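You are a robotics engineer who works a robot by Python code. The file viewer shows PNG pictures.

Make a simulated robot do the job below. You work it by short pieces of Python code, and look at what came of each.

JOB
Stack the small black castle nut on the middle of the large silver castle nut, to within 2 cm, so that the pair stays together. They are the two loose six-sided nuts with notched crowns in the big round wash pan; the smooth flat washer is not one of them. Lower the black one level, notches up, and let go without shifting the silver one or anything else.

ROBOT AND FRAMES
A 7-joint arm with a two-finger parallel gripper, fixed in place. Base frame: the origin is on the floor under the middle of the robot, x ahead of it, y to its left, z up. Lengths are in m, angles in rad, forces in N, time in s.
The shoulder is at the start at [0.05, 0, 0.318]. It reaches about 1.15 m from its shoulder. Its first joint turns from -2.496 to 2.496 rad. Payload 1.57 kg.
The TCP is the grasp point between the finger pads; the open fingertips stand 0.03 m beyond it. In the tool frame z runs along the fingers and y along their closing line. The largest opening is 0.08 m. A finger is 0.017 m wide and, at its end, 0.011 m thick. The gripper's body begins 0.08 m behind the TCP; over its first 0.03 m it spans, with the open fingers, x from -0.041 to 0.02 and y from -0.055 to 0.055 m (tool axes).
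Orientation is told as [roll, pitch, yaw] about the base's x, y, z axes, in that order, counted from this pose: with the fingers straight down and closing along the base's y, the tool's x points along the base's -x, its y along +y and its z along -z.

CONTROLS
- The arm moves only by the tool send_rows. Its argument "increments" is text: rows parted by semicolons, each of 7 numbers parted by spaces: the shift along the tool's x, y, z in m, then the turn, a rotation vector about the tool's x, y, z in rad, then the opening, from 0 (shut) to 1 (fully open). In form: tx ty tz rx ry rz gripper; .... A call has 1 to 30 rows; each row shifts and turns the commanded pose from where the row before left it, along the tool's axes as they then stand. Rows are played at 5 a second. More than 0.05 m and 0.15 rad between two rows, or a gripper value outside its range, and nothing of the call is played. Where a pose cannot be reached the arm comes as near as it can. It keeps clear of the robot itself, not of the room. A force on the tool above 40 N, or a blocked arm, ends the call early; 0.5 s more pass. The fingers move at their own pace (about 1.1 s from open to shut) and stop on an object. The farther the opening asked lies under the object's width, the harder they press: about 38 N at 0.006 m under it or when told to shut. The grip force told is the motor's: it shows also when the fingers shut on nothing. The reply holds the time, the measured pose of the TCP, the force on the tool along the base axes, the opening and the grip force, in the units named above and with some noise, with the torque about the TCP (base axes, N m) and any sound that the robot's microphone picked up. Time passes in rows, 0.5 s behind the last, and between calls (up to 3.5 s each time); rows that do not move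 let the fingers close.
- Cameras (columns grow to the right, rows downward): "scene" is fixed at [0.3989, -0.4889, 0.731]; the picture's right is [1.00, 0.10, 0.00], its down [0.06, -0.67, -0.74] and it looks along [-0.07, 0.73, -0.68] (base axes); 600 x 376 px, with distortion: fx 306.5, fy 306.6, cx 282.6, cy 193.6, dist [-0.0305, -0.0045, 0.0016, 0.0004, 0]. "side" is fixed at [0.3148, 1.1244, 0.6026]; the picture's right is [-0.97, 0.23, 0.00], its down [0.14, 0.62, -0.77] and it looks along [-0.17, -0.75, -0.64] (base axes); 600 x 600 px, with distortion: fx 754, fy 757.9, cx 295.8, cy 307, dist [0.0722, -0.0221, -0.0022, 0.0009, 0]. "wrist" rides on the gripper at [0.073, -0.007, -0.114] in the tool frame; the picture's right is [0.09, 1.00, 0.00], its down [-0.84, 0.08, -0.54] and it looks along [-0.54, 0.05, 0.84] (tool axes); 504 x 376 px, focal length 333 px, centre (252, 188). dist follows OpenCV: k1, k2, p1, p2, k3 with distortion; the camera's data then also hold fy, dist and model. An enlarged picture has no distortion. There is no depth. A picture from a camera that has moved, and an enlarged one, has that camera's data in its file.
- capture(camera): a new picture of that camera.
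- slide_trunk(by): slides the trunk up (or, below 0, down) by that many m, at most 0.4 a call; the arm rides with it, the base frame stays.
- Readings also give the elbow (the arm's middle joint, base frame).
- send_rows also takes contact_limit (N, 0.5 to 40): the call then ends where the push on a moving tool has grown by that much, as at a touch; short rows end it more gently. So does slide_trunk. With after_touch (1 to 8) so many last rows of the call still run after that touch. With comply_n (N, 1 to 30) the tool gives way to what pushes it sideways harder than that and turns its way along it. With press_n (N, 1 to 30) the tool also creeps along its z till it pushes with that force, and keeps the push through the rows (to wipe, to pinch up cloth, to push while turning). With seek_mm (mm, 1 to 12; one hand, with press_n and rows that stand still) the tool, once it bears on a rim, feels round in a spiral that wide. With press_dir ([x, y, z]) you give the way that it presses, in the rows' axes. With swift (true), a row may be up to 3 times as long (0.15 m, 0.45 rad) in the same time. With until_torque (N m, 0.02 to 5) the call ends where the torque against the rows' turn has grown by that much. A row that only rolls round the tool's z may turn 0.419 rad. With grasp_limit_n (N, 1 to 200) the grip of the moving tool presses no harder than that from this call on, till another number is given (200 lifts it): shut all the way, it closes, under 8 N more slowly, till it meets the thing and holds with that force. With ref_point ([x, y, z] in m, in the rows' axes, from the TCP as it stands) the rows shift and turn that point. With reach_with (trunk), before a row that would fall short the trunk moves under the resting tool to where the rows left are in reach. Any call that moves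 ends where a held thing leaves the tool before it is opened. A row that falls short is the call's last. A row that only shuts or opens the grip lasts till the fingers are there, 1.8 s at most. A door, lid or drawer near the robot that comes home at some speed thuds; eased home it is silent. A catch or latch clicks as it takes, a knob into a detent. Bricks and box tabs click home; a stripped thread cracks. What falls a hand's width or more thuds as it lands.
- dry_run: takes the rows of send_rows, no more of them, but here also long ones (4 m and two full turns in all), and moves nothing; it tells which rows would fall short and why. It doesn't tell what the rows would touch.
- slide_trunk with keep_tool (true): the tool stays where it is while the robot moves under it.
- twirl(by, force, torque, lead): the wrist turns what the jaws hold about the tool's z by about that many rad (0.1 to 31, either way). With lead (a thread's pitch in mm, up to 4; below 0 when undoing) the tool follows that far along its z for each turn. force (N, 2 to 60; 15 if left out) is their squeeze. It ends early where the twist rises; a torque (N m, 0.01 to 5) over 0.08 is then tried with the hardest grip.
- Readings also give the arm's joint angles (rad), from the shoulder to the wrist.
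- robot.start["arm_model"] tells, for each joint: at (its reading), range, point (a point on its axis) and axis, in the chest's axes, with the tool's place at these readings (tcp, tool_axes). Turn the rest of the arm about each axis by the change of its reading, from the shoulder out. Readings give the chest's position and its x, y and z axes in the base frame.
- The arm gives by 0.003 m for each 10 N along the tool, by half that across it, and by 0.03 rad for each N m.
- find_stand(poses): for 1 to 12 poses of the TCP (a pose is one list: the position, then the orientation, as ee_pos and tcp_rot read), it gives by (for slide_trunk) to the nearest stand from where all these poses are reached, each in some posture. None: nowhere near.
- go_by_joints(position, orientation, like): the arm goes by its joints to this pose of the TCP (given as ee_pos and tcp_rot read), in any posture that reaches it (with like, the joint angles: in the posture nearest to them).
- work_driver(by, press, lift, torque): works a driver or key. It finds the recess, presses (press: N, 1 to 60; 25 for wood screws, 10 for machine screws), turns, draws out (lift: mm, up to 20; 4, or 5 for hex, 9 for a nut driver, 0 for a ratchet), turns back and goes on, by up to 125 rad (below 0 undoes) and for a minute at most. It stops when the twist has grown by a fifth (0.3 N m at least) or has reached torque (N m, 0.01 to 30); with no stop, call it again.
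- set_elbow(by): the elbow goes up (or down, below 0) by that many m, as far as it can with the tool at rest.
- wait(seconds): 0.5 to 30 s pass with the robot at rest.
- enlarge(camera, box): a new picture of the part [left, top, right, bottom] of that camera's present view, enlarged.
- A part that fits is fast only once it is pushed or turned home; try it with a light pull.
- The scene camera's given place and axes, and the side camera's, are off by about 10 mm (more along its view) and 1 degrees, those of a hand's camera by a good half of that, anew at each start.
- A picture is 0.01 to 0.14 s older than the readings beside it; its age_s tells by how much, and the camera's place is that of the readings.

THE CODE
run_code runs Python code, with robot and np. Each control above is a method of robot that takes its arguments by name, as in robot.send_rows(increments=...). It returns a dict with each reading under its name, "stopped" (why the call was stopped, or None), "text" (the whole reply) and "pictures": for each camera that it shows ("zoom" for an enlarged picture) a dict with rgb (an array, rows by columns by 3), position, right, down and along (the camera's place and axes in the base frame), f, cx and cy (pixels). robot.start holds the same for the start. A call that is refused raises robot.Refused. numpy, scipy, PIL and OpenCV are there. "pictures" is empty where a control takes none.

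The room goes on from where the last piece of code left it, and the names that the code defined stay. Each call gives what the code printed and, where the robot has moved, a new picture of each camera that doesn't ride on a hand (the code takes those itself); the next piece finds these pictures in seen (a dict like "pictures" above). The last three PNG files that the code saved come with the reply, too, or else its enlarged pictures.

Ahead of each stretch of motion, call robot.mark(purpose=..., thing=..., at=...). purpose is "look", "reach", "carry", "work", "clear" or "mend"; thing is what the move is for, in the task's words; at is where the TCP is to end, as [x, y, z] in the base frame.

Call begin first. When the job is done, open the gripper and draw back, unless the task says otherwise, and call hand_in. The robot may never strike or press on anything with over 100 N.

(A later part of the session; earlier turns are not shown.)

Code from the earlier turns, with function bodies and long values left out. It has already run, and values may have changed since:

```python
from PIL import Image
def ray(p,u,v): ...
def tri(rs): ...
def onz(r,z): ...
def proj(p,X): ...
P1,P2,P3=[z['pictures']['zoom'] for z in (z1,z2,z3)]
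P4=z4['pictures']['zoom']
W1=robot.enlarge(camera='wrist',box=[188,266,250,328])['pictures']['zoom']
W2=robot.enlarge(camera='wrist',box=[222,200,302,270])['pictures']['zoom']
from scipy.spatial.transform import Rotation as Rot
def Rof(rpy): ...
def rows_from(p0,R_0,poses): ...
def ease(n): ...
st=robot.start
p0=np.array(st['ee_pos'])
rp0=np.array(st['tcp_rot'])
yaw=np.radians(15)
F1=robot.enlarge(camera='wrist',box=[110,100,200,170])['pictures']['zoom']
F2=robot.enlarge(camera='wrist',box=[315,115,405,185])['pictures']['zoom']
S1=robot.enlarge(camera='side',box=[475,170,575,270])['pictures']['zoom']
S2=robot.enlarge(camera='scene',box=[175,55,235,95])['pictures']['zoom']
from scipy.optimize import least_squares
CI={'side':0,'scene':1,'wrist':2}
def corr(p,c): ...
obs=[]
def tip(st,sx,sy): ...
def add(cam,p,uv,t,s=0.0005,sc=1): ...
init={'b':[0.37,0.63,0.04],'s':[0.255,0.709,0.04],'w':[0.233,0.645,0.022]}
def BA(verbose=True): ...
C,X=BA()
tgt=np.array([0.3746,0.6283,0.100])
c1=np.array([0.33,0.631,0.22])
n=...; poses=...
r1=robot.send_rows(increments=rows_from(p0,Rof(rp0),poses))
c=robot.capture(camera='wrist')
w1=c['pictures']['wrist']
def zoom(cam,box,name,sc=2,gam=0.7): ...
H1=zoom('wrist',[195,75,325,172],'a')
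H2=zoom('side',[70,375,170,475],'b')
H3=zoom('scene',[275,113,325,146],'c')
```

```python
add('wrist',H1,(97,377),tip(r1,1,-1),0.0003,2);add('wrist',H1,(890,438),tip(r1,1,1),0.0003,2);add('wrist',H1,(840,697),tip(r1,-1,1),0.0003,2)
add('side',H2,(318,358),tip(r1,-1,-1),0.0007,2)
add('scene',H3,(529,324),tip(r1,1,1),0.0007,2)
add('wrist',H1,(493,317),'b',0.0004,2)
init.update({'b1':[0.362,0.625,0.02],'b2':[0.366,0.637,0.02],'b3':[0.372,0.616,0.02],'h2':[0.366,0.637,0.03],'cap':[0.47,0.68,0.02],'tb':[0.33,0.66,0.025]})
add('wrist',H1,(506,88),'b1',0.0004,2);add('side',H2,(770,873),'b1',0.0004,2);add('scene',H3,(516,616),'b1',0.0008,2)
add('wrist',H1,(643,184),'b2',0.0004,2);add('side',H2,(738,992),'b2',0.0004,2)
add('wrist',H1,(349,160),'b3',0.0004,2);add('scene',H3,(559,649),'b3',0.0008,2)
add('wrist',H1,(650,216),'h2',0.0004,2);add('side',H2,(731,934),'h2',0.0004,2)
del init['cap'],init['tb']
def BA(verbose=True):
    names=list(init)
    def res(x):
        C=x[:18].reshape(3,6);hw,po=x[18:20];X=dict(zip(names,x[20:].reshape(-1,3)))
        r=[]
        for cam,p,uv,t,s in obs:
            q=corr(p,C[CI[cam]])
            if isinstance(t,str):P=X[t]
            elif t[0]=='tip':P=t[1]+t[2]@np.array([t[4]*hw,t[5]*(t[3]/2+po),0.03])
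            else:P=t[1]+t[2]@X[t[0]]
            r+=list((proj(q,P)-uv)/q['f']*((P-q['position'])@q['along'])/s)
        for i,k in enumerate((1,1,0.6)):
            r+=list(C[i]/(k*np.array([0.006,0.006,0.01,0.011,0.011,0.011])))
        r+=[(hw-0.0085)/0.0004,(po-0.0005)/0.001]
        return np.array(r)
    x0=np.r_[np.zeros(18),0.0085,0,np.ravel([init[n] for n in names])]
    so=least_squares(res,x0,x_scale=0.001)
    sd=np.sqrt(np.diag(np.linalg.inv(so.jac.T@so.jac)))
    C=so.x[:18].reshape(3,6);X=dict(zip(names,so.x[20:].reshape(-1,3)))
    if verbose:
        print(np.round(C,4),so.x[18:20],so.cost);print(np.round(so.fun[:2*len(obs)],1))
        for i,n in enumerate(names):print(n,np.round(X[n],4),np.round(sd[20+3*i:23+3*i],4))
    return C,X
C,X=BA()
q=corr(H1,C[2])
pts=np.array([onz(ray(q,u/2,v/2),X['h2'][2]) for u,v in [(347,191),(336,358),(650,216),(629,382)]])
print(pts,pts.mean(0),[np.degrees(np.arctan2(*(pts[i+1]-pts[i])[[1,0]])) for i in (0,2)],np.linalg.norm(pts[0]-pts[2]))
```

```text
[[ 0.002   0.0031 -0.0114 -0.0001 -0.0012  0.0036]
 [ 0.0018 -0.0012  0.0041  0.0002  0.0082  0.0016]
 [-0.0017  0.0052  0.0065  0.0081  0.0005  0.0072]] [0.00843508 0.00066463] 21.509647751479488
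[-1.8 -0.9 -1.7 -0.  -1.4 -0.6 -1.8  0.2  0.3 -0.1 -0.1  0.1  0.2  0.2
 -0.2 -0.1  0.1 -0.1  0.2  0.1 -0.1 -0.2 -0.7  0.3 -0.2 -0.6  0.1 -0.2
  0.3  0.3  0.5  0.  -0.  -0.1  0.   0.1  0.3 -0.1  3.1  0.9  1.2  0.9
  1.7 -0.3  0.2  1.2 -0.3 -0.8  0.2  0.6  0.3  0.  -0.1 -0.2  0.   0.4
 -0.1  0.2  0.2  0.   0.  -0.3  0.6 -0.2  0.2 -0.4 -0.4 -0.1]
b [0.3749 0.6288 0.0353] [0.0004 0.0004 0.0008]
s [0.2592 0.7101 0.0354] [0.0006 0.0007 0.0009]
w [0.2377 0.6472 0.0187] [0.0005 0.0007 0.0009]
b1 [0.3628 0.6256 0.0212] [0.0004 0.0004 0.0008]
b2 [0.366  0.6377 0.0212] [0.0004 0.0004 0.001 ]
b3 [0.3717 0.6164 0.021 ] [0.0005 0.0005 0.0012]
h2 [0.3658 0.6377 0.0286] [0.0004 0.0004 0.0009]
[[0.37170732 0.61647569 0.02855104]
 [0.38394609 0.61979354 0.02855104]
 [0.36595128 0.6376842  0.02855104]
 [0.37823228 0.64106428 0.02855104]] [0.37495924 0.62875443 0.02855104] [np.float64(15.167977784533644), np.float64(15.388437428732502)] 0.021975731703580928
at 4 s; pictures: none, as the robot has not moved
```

```python
g=np.array([0.3749,0.6290,0.0532]);yaw=np.radians(15.3);Rg=Rof([0,0,yaw])
robot.mark(purpose='reach',thing='small black castle nut',at=list(g))
pa=np.array(r1['ee_pos']);ra=np.array(r1['tcp_rot'])
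poses=[]
for s in ease(6):
    q=pa+(g-pa)*np.array([min(1,2*s),min(1,2*s),s])
    poses.append((q,Rof(ra+(np.array([0,0,yaw])-ra)*min(1,2*s)),0.55-0.1*s))
r2=robot.send_rows(increments=rows_from(pa,Rof(ra),poses))
print(r2['text'])
if r2['stopped'] is None and abs(r2['force'][2])<2.5 and np.linalg.norm(np.array(r2['ee_pos'])-g)<0.002:
    r3=robot.send_rows(increments='0 0 0 0 0 0 0',grasp_limit_n=15)
    print(r3['text'])
G1=zoom('wrist',[195,95,325,192],'a')
G2=zoom('side',[70,390,170,490],'b')
G3=zoom('scene',[275,118,325,151],'c')
```

```text
t: 5.6
ee_pos: [0.3745, 0.6278, 0.0524]
tcp_rot: [0.005, 0.002, 0.263]
force: [0.0, -0.2, 0.4]
ft_torque: [0.02, 0.02, 0.0]
width: 0.0364
gripper_force: 0.1
joint angles: [-1.077, 0.506, -0.01, 0.148, 0.009, 0.344, 0.833]
elbow: [0.2911, 0.4635, 0.464]
joints allow a turn about the tool's z of: [2.269, -4.014]
trunk travel left (down, up): [-0.038, 0.172]
chest position: [0.0004, 0.0027, 0.4021]
chest axes: [[1.0, 0.0001, -0.0012], [-0.0001, 1.0, -0.0046], [0.0012, 0.0046, 1.0]]
t: 7.0
ee_pos: [0.3741, 0.6279, 0.052]
tcp_rot: [-0.001, 0.001, 0.264]
force: [-0.1, -0.3, 0.1]
mean force: [0.0, 0.04, 0.03]
ft_torque: [0.0, 0.0, -0.02]
width: 0.0244
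gripper_force: 13.4
joint angles: [-1.079, 0.506, -0.012, 0.148, 0.003, 0.344, 0.838]
elbow: [0.2898, 0.4583, 0.4637]
joints allow a turn about the tool's z of: [2.269, -4.014]
trunk travel left (down, up): [-0.038, 0.172]
chest position: [0.0004, 0.0027, 0.4021]
chest axes: [[1.0, 0.0, -0.0012], [0.0, 1.0, -0.0046], [0.0012, 0.0046, 1.0]]
at 7 s; pictures: scene, side, a.png, b.png, c.png
```

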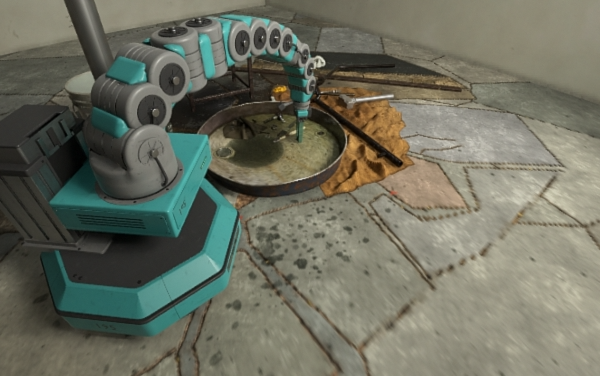

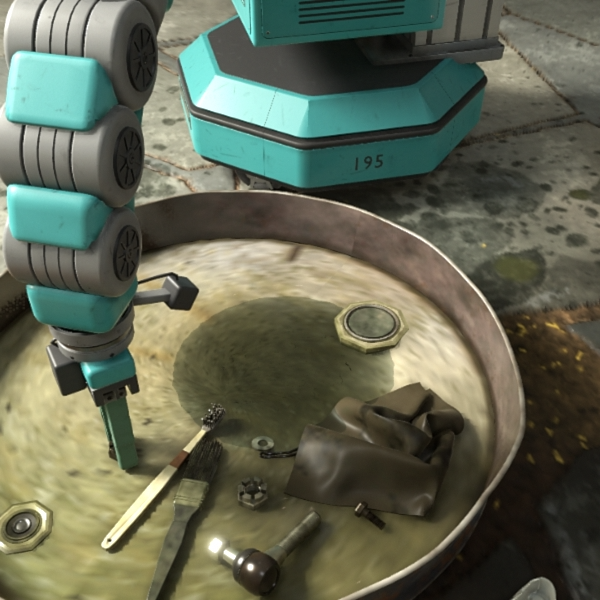

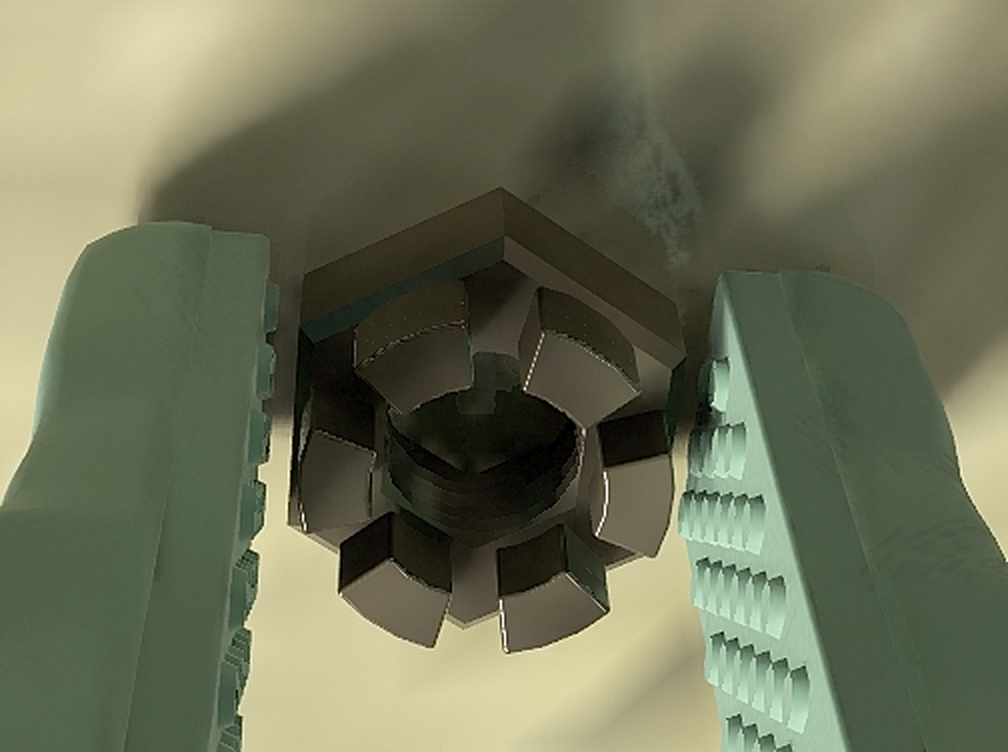

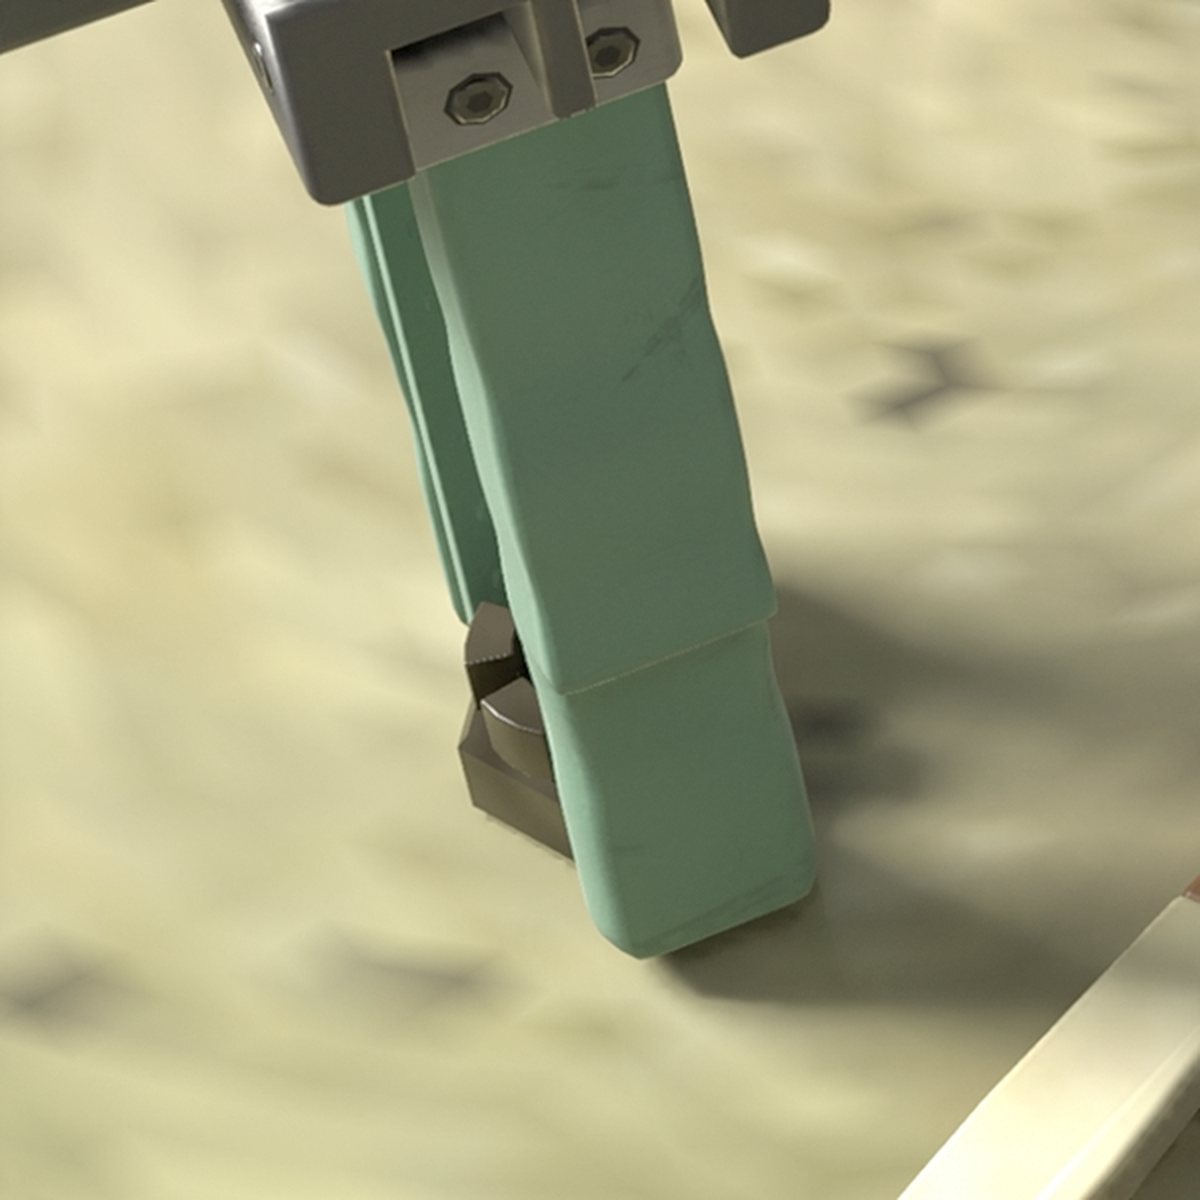

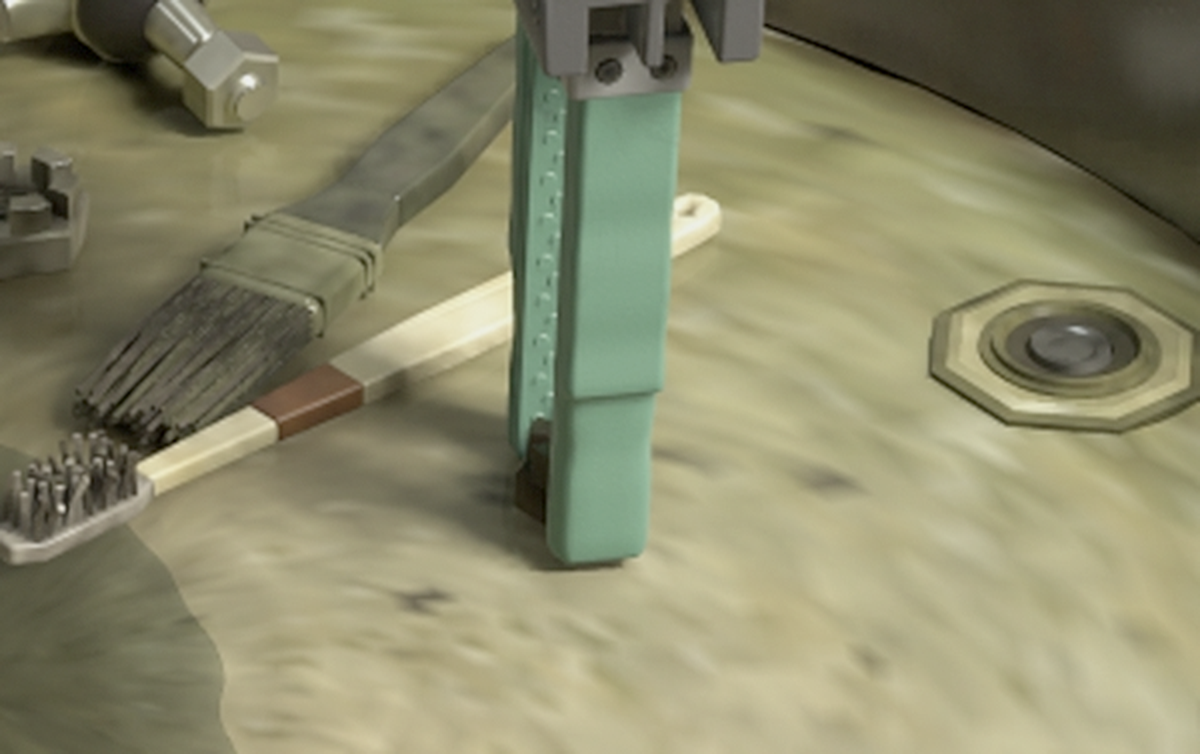

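```python
c=robot.capture(camera='wrist');print({k:v for k,v in c.items() if k!='pictures'})
Image.fromarray(c['pictures']['wrist']['rgb']).resize((1008,752),Image.LANCZOS).save('w.png')
G1b=zoom('wrist',[195,95,325,192],'a');print(G1b['position'],G1['position'])
```

```text
{'stopped': None, 'text': 'taken', 'taken': ''}
[0.3035 0.6026 0.1668] [0.3035 0.6026 0.1668]
at 7 s; pictures: w.png, a.png
```

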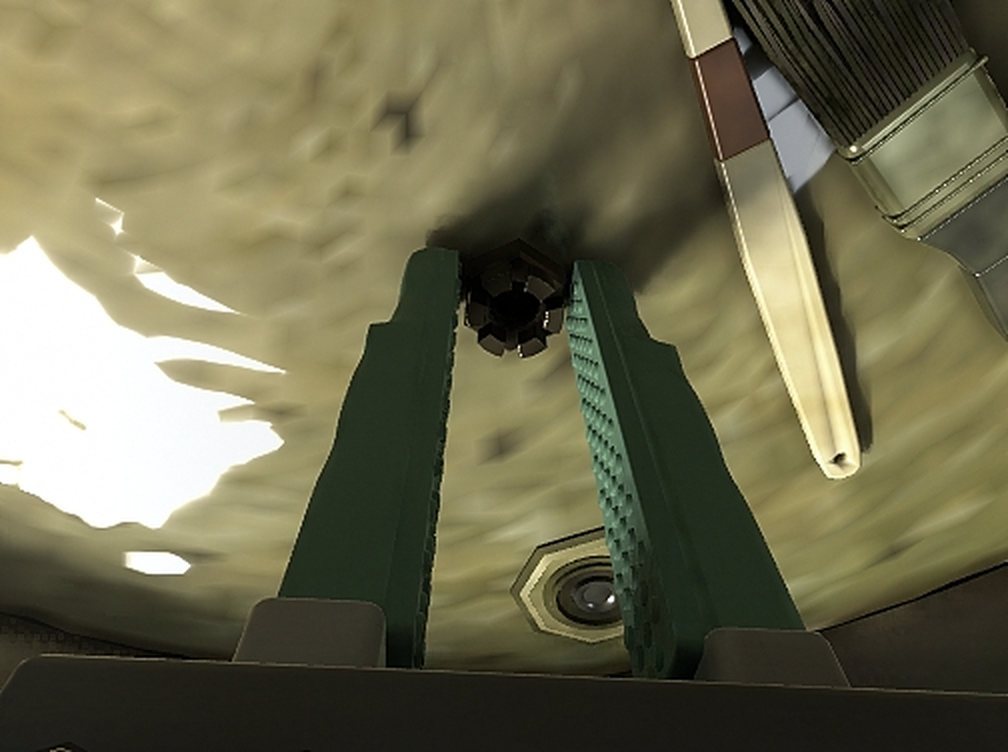

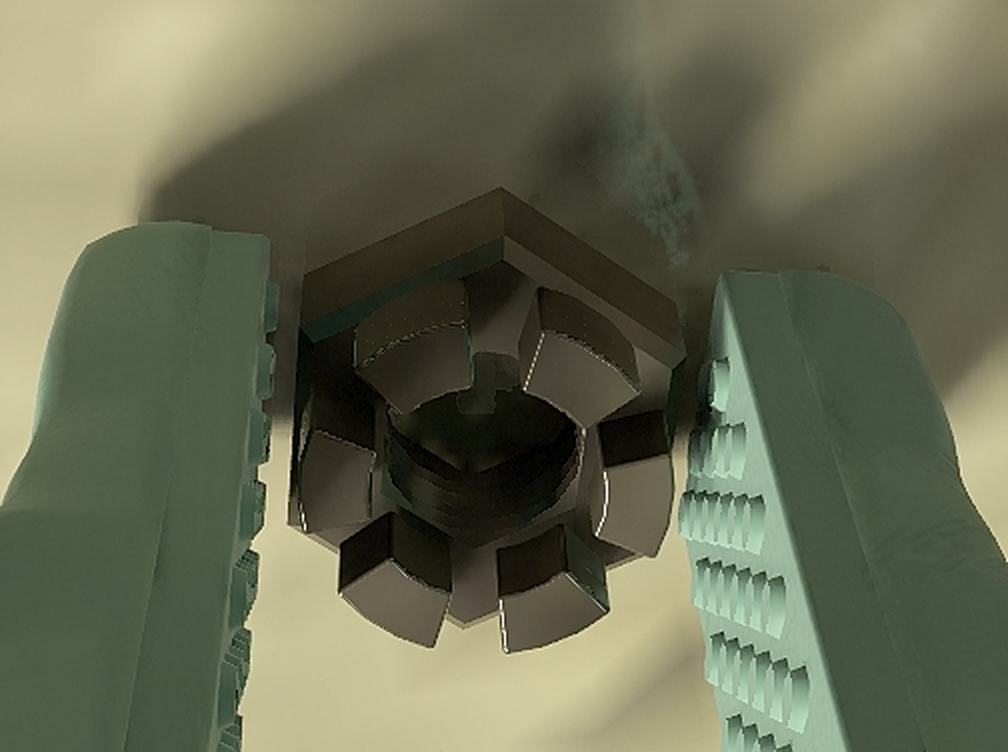

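```python
q=corr(G1,C[2]);nb=onz(ray(q,487/2,468/2),X['b'][2])
pa=np.array(r3['ee_pos']);ra=np.array(r3['tcp_rot'])
print(nb,nb-pa)
off=(nb-pa)[:2]
hov=np.array([X['s'][0]-off[0],X['s'][1]-off[1],0.092])
robot.mark(purpose='carry',thing='small black castle nut',at=[hov[0],hov[1],0.0665])
b0,b1,b2,b3=pa,pa+[0,0,0.075],hov+[0.015,-0.01,0.03],hov
poses=[((1-s)**3*b0+3*s*(1-s)**2*b1+3*s*s*(1-s)*b2+s**3*b3,Rof(ra),0) for s in ease(14)]
r4=robot.send_rows(increments=rows_from(pa,Rof(ra),poses));print(r4['text'])
K1=zoom('wrist',[185,75,335,187],'a')
K2=zoom('side',[205,425,305,525],'b')
K3=zoom('scene',[255,108,295,138],'c')
```

```text
[0.37145641 0.62878887 0.03532733] [-0.00264359  0.00088887 -0.01667267]
t: 10.0
ee_pos: [0.2602, 0.7084, 0.094]
tcp_rot: [0.004, -0.001, 0.263]
force: [0.9, 0.2, 1.1]
ft_torque: [-0.01, -0.02, 0.0]
width: 0.0244
gripper_force: 12.9
joint angles: [-1.176, 0.522, -0.072, 0.079, 0.003, 0.419, 1.056]
elbow: [0.2076, 0.5001, 0.4686]
joints allow a turn about the tool's z of: [2.094, -4.189]
trunk travel left (down, up): [-0.038, 0.172]
chest position: [0.0002, 0.0029, 0.402]
chest axes: [[1.0, 0.0, -0.0007], [0.0, 1.0, -0.005], [0.0007, 0.005, 1.0]]
at 10 s; pictures: scene, side, a.png, b.png, c.png
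```

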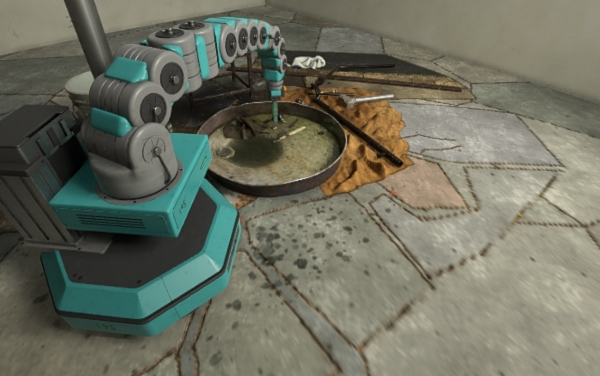

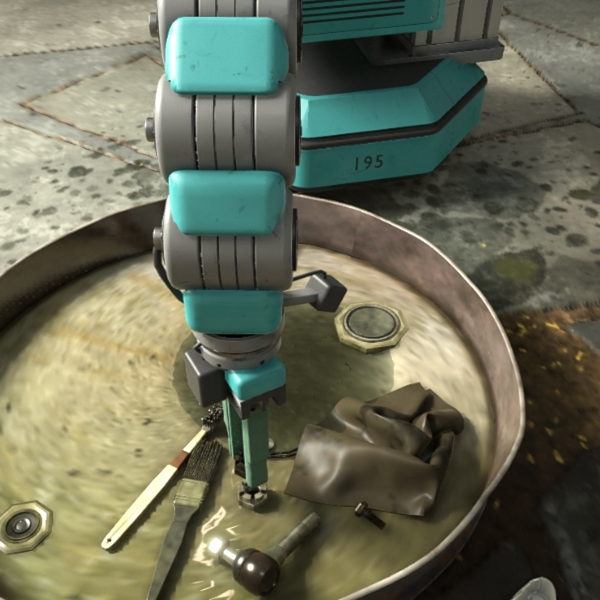

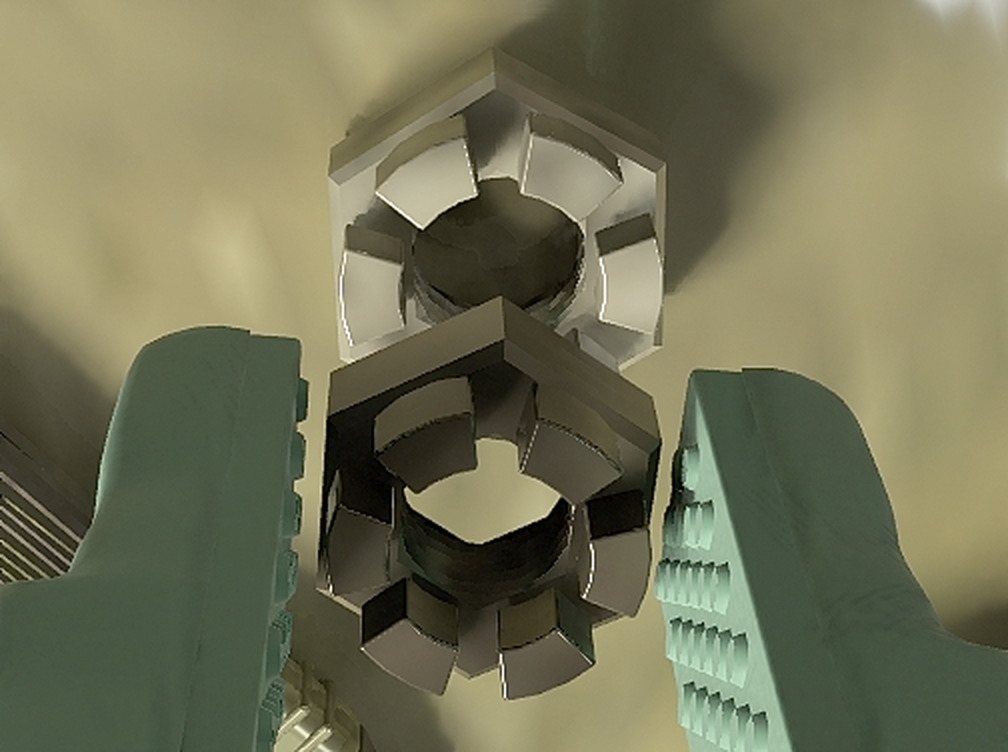

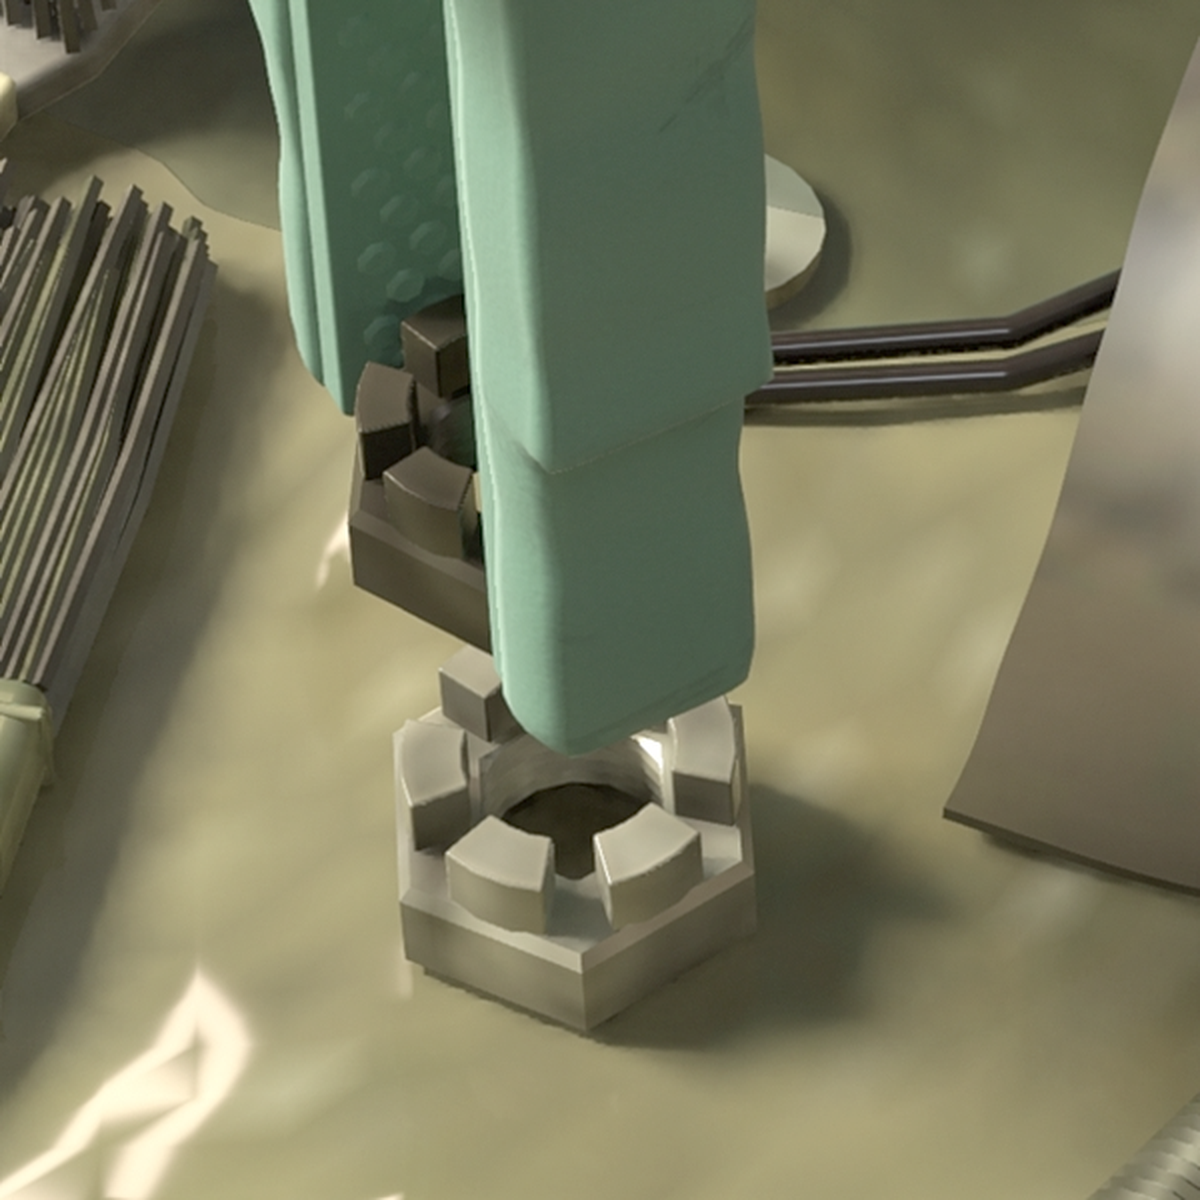

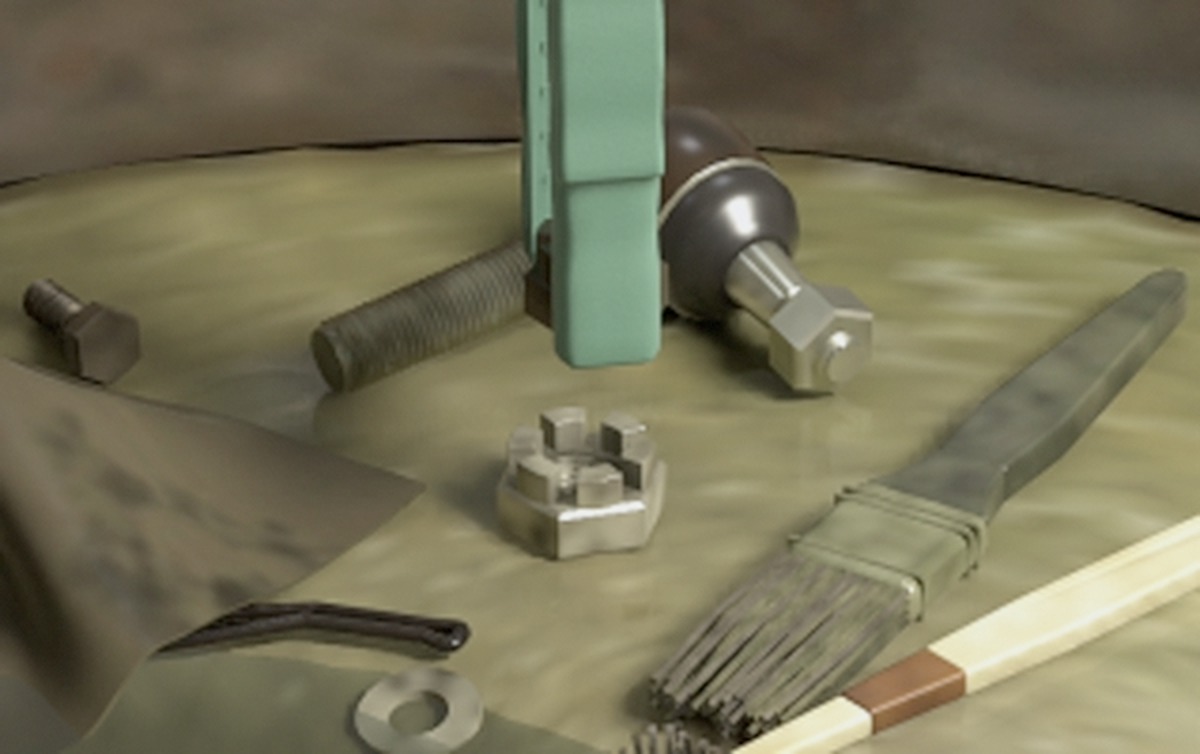

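```python
for r,p in ((st,F1),(r1,H1),(r3,G1),(r4,K1)):
    R=Rof(r['tcp_rot']);print(np.round(R.T@(p['position']-r['ee_pos']),4),np.round(R.T@p['along'],4),np.round(R.T@p['right'],4),p['f'],p['cx'],p['cy'])
qw,qs,qc=corr(K1,C[2]),corr(K2,C[0]),corr(K3,C[1])
h=lambda q,u,v:ray(q,u/2,v/2)
print('silver top',tri([h(qw,501,290),h(qs,568,752),h(qc,581,446)]))
print('silver top side+scene',tri([h(qs,568,752),h(qc,581,446)]))
print('silver top wrist',onz(h(qw,501,290),0.0354))
print('silver -x corner',tri([h(qw,493,47),h(qc,498,527)]))
print('silver -x+y corner',tri([h(qw,657,146),h(qs,754,934)]))
print('black -x corner',tri([h(qw,502,296),h(qc,526,312)]))
print('black +x corner',tri([h(qs,354,584),h(qc,668,303)]))
print('black +x top corner',tri([h(qs,351,510),h(qw,470,678)]))
print('black tooth corners',tri([h(qs,358,430),h(qw,443,694)]),tri([h(qs,384,477),h(qw,507,699)]),tri([h(qs,456,511),h(qw,594,662)]),tri([h(qs,370,362),h(qw,361,645)]))
for z in (0.0753,0.0773,0.0793):print('black top',onz(h(qw,490,538),z))
```

```text
[ 0.0728 -0.0072 -0.1131] [-0.5404  0.0503  0.84  ] [ 9.160e-02  9.958e-01 -6.000e-04] 1787.5 773.0 472.7
[ 0.0737 -0.0083 -0.114 ] [-0.5406  0.0489  0.8398] [ 9.000e-02  9.959e-01 -1.000e-04] 1289.9 221.0 438.0
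[ 0.0749 -0.0061 -0.1147] [-0.5403  0.05    0.84  ] [ 9.100e-02  9.958e-01 -9.000e-04] 1289.9 221.0 360.5
[ 0.0715 -0.0076 -0.1165] [-0.5377  0.0494  0.8417] [0.0936 0.9957 0.0014] 1117.2 225.1 379.4
silver top (array([0.25946502, 0.71022473, 0.03537965]), [np.float64(0.00019141050140677578), np.float64(0.00016778232528044212), np.float64(3.886383689677099e-05)])
silver top side+scene (array([0.25937076, 0.71027308, 0.0353234 ]), [np.float64(6.215822819537305e-05), np.float64(6.215822819537209e-05)])
silver top wrist [0.25965508 0.71018744 0.0354    ]
silver -x corner (array([0.24503478, 0.70431508, 0.02165175]), [np.float64(5.379676125900027e-05), np.float64(5.3796761259224086e-05)])
silver -x+y corner (array([0.24755548, 0.72023051, 0.02205534]), [np.float64(0.00039650332764847284), np.float64(0.0003965033276485521)])
black -x corner (array([0.25053226, 0.70600594, 0.06364973]), [np.float64(9.855882439313545e-05), np.float64(9.855882439294765e-05)])
black +x corner (array([0.27482562, 0.71246507, 0.06320668]), [np.float64(0.00011479489864007381), np.float64(0.00011479489864011383)])
black +x top corner (array([0.27451602, 0.71254233, 0.07200592]), [np.float64(6.771600825702138e-05), np.float64(6.771600825701322e-05)])
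black tooth corners (array([0.27321919, 0.71000525, 0.07776403]), [np.float64(4.0082033988495456e-05), np.float64(4.0082033988443136e-05)]) (array([0.27216445, 0.71434371, 0.07744002]), [np.float64(0.00017043511856065422), np.float64(0.00017043511856077614)]) (array([0.26752034, 0.7187449 , 0.07753121]), [np.float64(7.813735803941046e-05), np.float64(7.813735803929584e-05)]) (array([0.27142967, 0.70368118, 0.07758406]), [np.float64(0.00022569798841997027), np.float64(0.00022569798841994075)])
black top [0.26233406 0.70932051 0.0753    ]
black top [0.26140972 0.70892539 0.0773    ]
black top [0.26048537 0.70853027 0.0793    ]
at 10 s; pictures: none, as the robot has not moved
```

```python
Rc=Rof([0,0,0.264])
d=np.array([-0.0031,0.0009,-0.020])
robot.mark(purpose='carry',thing='small black castle nut',at=[0.258,0.7095,0.067])
poses=[(d*np.array([min(1,1.5*s),min(1,1.5*s),s]),Rc,0) for s in ease(5)]
r5=robot.send_rows(increments=rows_from(np.zeros(3),Rc,poses));print(r5['text'])
L1=zoom('wrist',[185,75,335,187],'a')
L2=zoom('side',[205,425,305,525],'b')
L3=zoom('scene',[255,108,295,138],'c')
print(L1['position']-K1['position'])
```

```text
t: 11.4
ee_pos: [0.2592, 0.7101, 0.0748]
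tcp_rot: [0.004, -0.001, 0.263]
force: [-0.1, 0.5, 0.1]
ft_torque: [-0.04, -0.02, -0.01]
width: 0.0244
gripper_force: 13.1
joint angles: [-1.176, 0.539, -0.073, 0.066, -0.005, 0.417, 1.061]
elbow: [0.2086, 0.5041, 0.4486]
joints allow a turn about the tool's z of: [2.094, -4.014]
trunk travel left (down, up): [-0.038, 0.172]
chest position: [0.0002, 0.0029, 0.4021]
chest axes: [[1.0, 0.0, -0.0006], [0.0, 1.0, -0.0049], [0.0006, 0.0049, 1.0]]
[-0.002   0.0014 -0.0228]
at 11 s; pictures: scene, side, a.png, b.png, c.png
```

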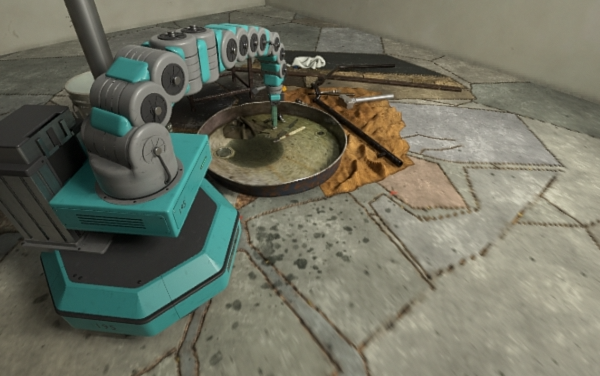

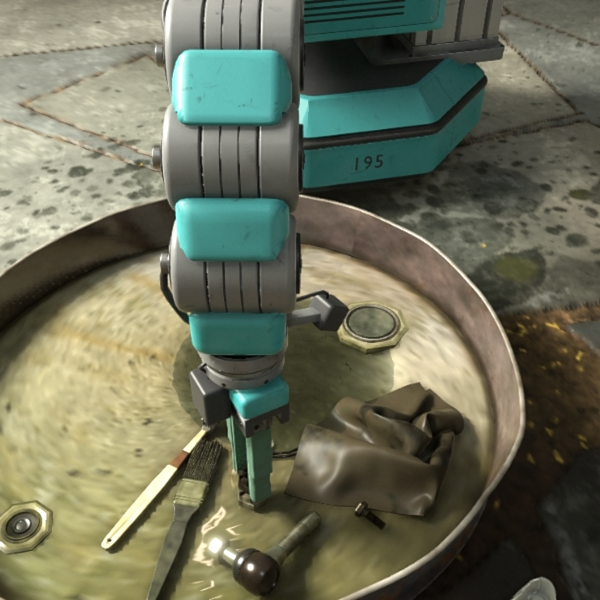

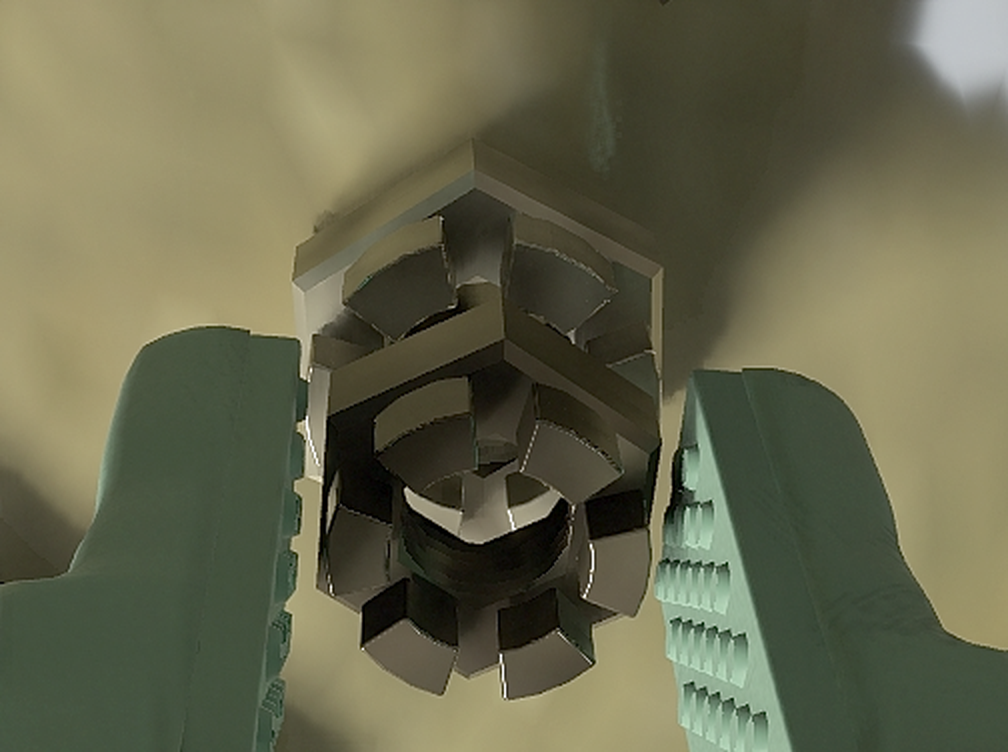

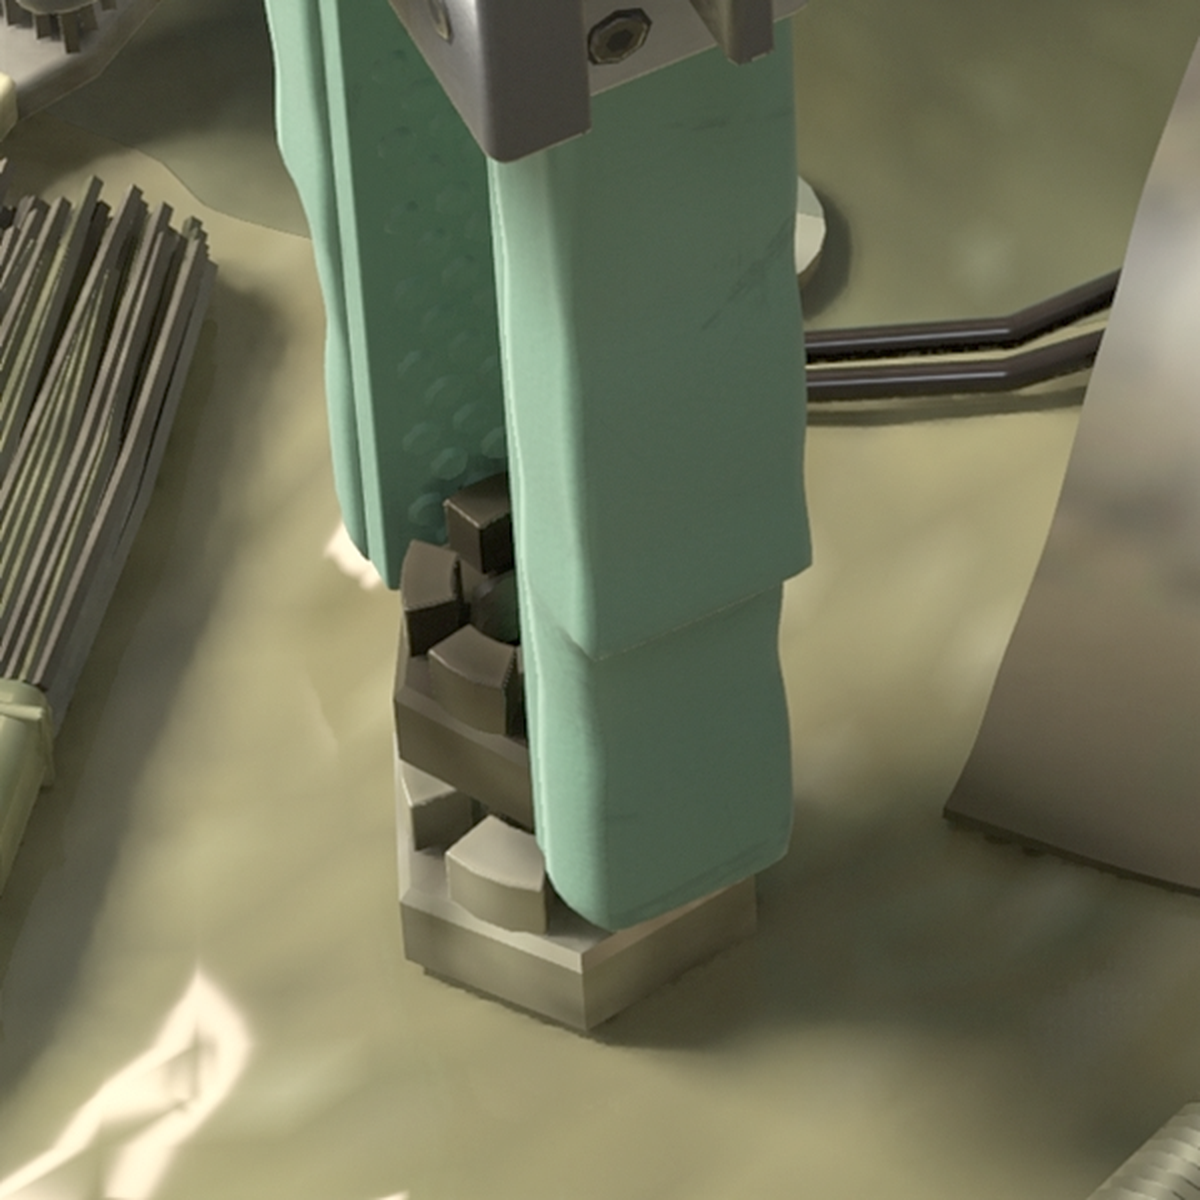

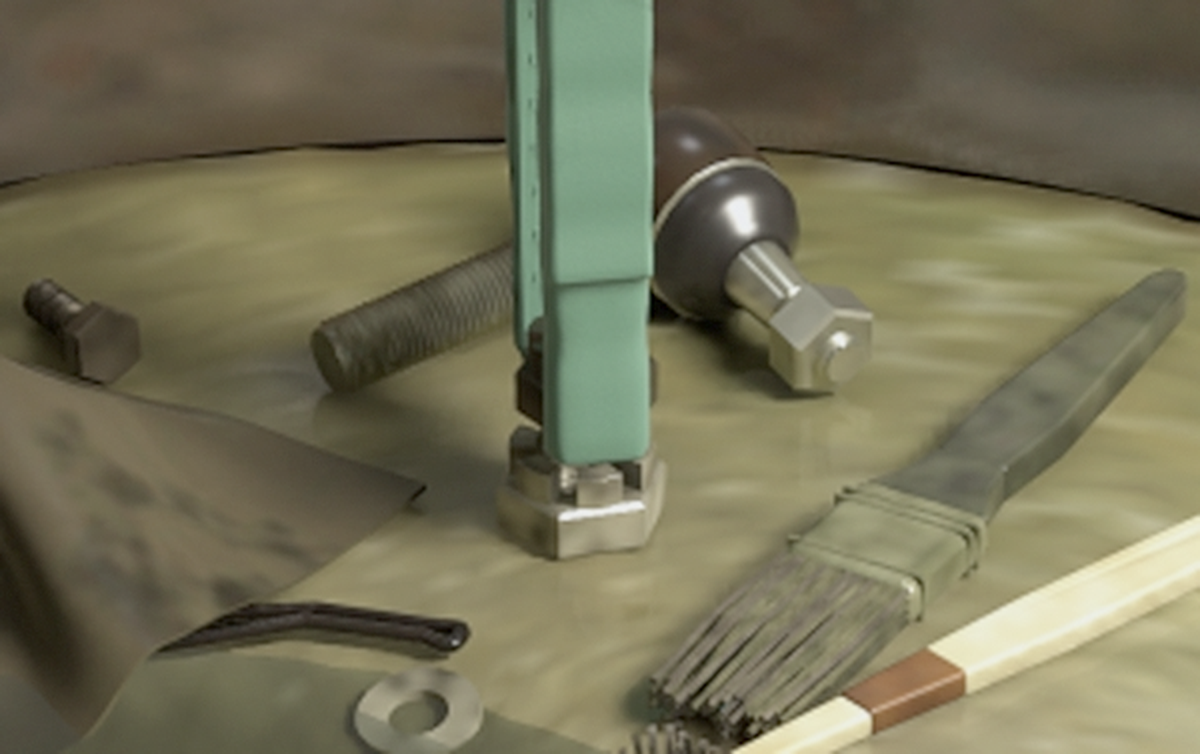

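```python
qw,qs,qc=corr(L1,C[2]),corr(L2,C[0]),corr(L3,C[1])
print('silver -x corner',tri([h(qw,473,137),h(qc,498,527)]))
a=tri([h(qw,502,296),h(qc,517,408)]);b=tri([h(qs,399,757),h(qc,657,399)])
print(a,b,(a[0]+b[0])/2)
print(tri([h(qs,404,610),h(qw,443,694)]),tri([h(qs,429,655),h(qw,507,699)]),tri([h(qs,500,689),h(qw,594,662)]))
```

```text
silver -x corner (array([0.24487846, 0.70456232, 0.02144731]), [np.float64(7.595395997485782e-05), np.float64(7.5953959974782e-05)])
(array([0.24818307, 0.70742583, 0.04374408]), [np.float64(0.0003229842626604996), np.float64(0.00032298426266043454)]) (array([0.27266372, 0.71381067, 0.0434239 ]), [np.float64(5.26806805772713e-05), np.float64(5.268068057723531e-05)]) [0.26042339 0.71061825 0.04358399]
(array([0.27080193, 0.71116791, 0.05711867]), [np.float64(0.00027818412834903594), np.float64(0.00027818412834896194)]) (array([0.269749  , 0.71541884, 0.05689755]), [np.float64(0.00017761616305972158), np.float64(0.00017761616305994623)]) (array([0.26512393, 0.71978146, 0.05700265]), [np.float64(0.00021844636723732504), np.float64(0.00021844636723717547)])
at 11 s; pictures: none, as the robot has not moved
```

```python
zs=np.cumsum([0.0015,0.0015,0.001]+[0.0006]*12)
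poses=[(np.array([-0.0009*min(1,(i+1)/2),-0.0004*min(1,(i+1)/2),-z]),Rc,0) for i,z in enumerate(zs)]
r6=robot.send_rows(increments=rows_from(np.zeros(3),Rc,poses),contact_limit=2.0);print(r6['text'])
M1=zoom('wrist',[185,75,335,187],'a')
M2=zoom('side',[205,425,305,525],'b')
M3=zoom('scene',[255,108,295,138],'c')
```

```text
t: 13.9
ee_pos: [0.2575, 0.71, 0.0691]
tcp_rot: [0.004, -0.001, 0.263]
force: [0.1, -0.2, 0.8]
ft_torque: [0.0, 0.02, 0.0]
width: 0.0244
gripper_force: 12.8
joint angles: [-1.176, 0.545, -0.075, 0.065, -0.007, 0.414, 1.065]
elbow: [0.2071, 0.5028, 0.4428]
joints allow a turn about the tool's z of: [2.094, -4.189]
trunk travel left (down, up): [-0.037, 0.173]
chest position: [0.0001, 0.0029, 0.4021]
chest axes: [[1.0, 0.0, -0.0006], [0.0, 1.0, -0.0049], [0.0006, 0.0049, 1.0]]
stopped in row 10: the force on the tool changed by as much as was asked; the commanded pose now lies on the row's line, as far along as the tool got
at 14 s; pictures: scene, side, a.png, b.png, c.png
```

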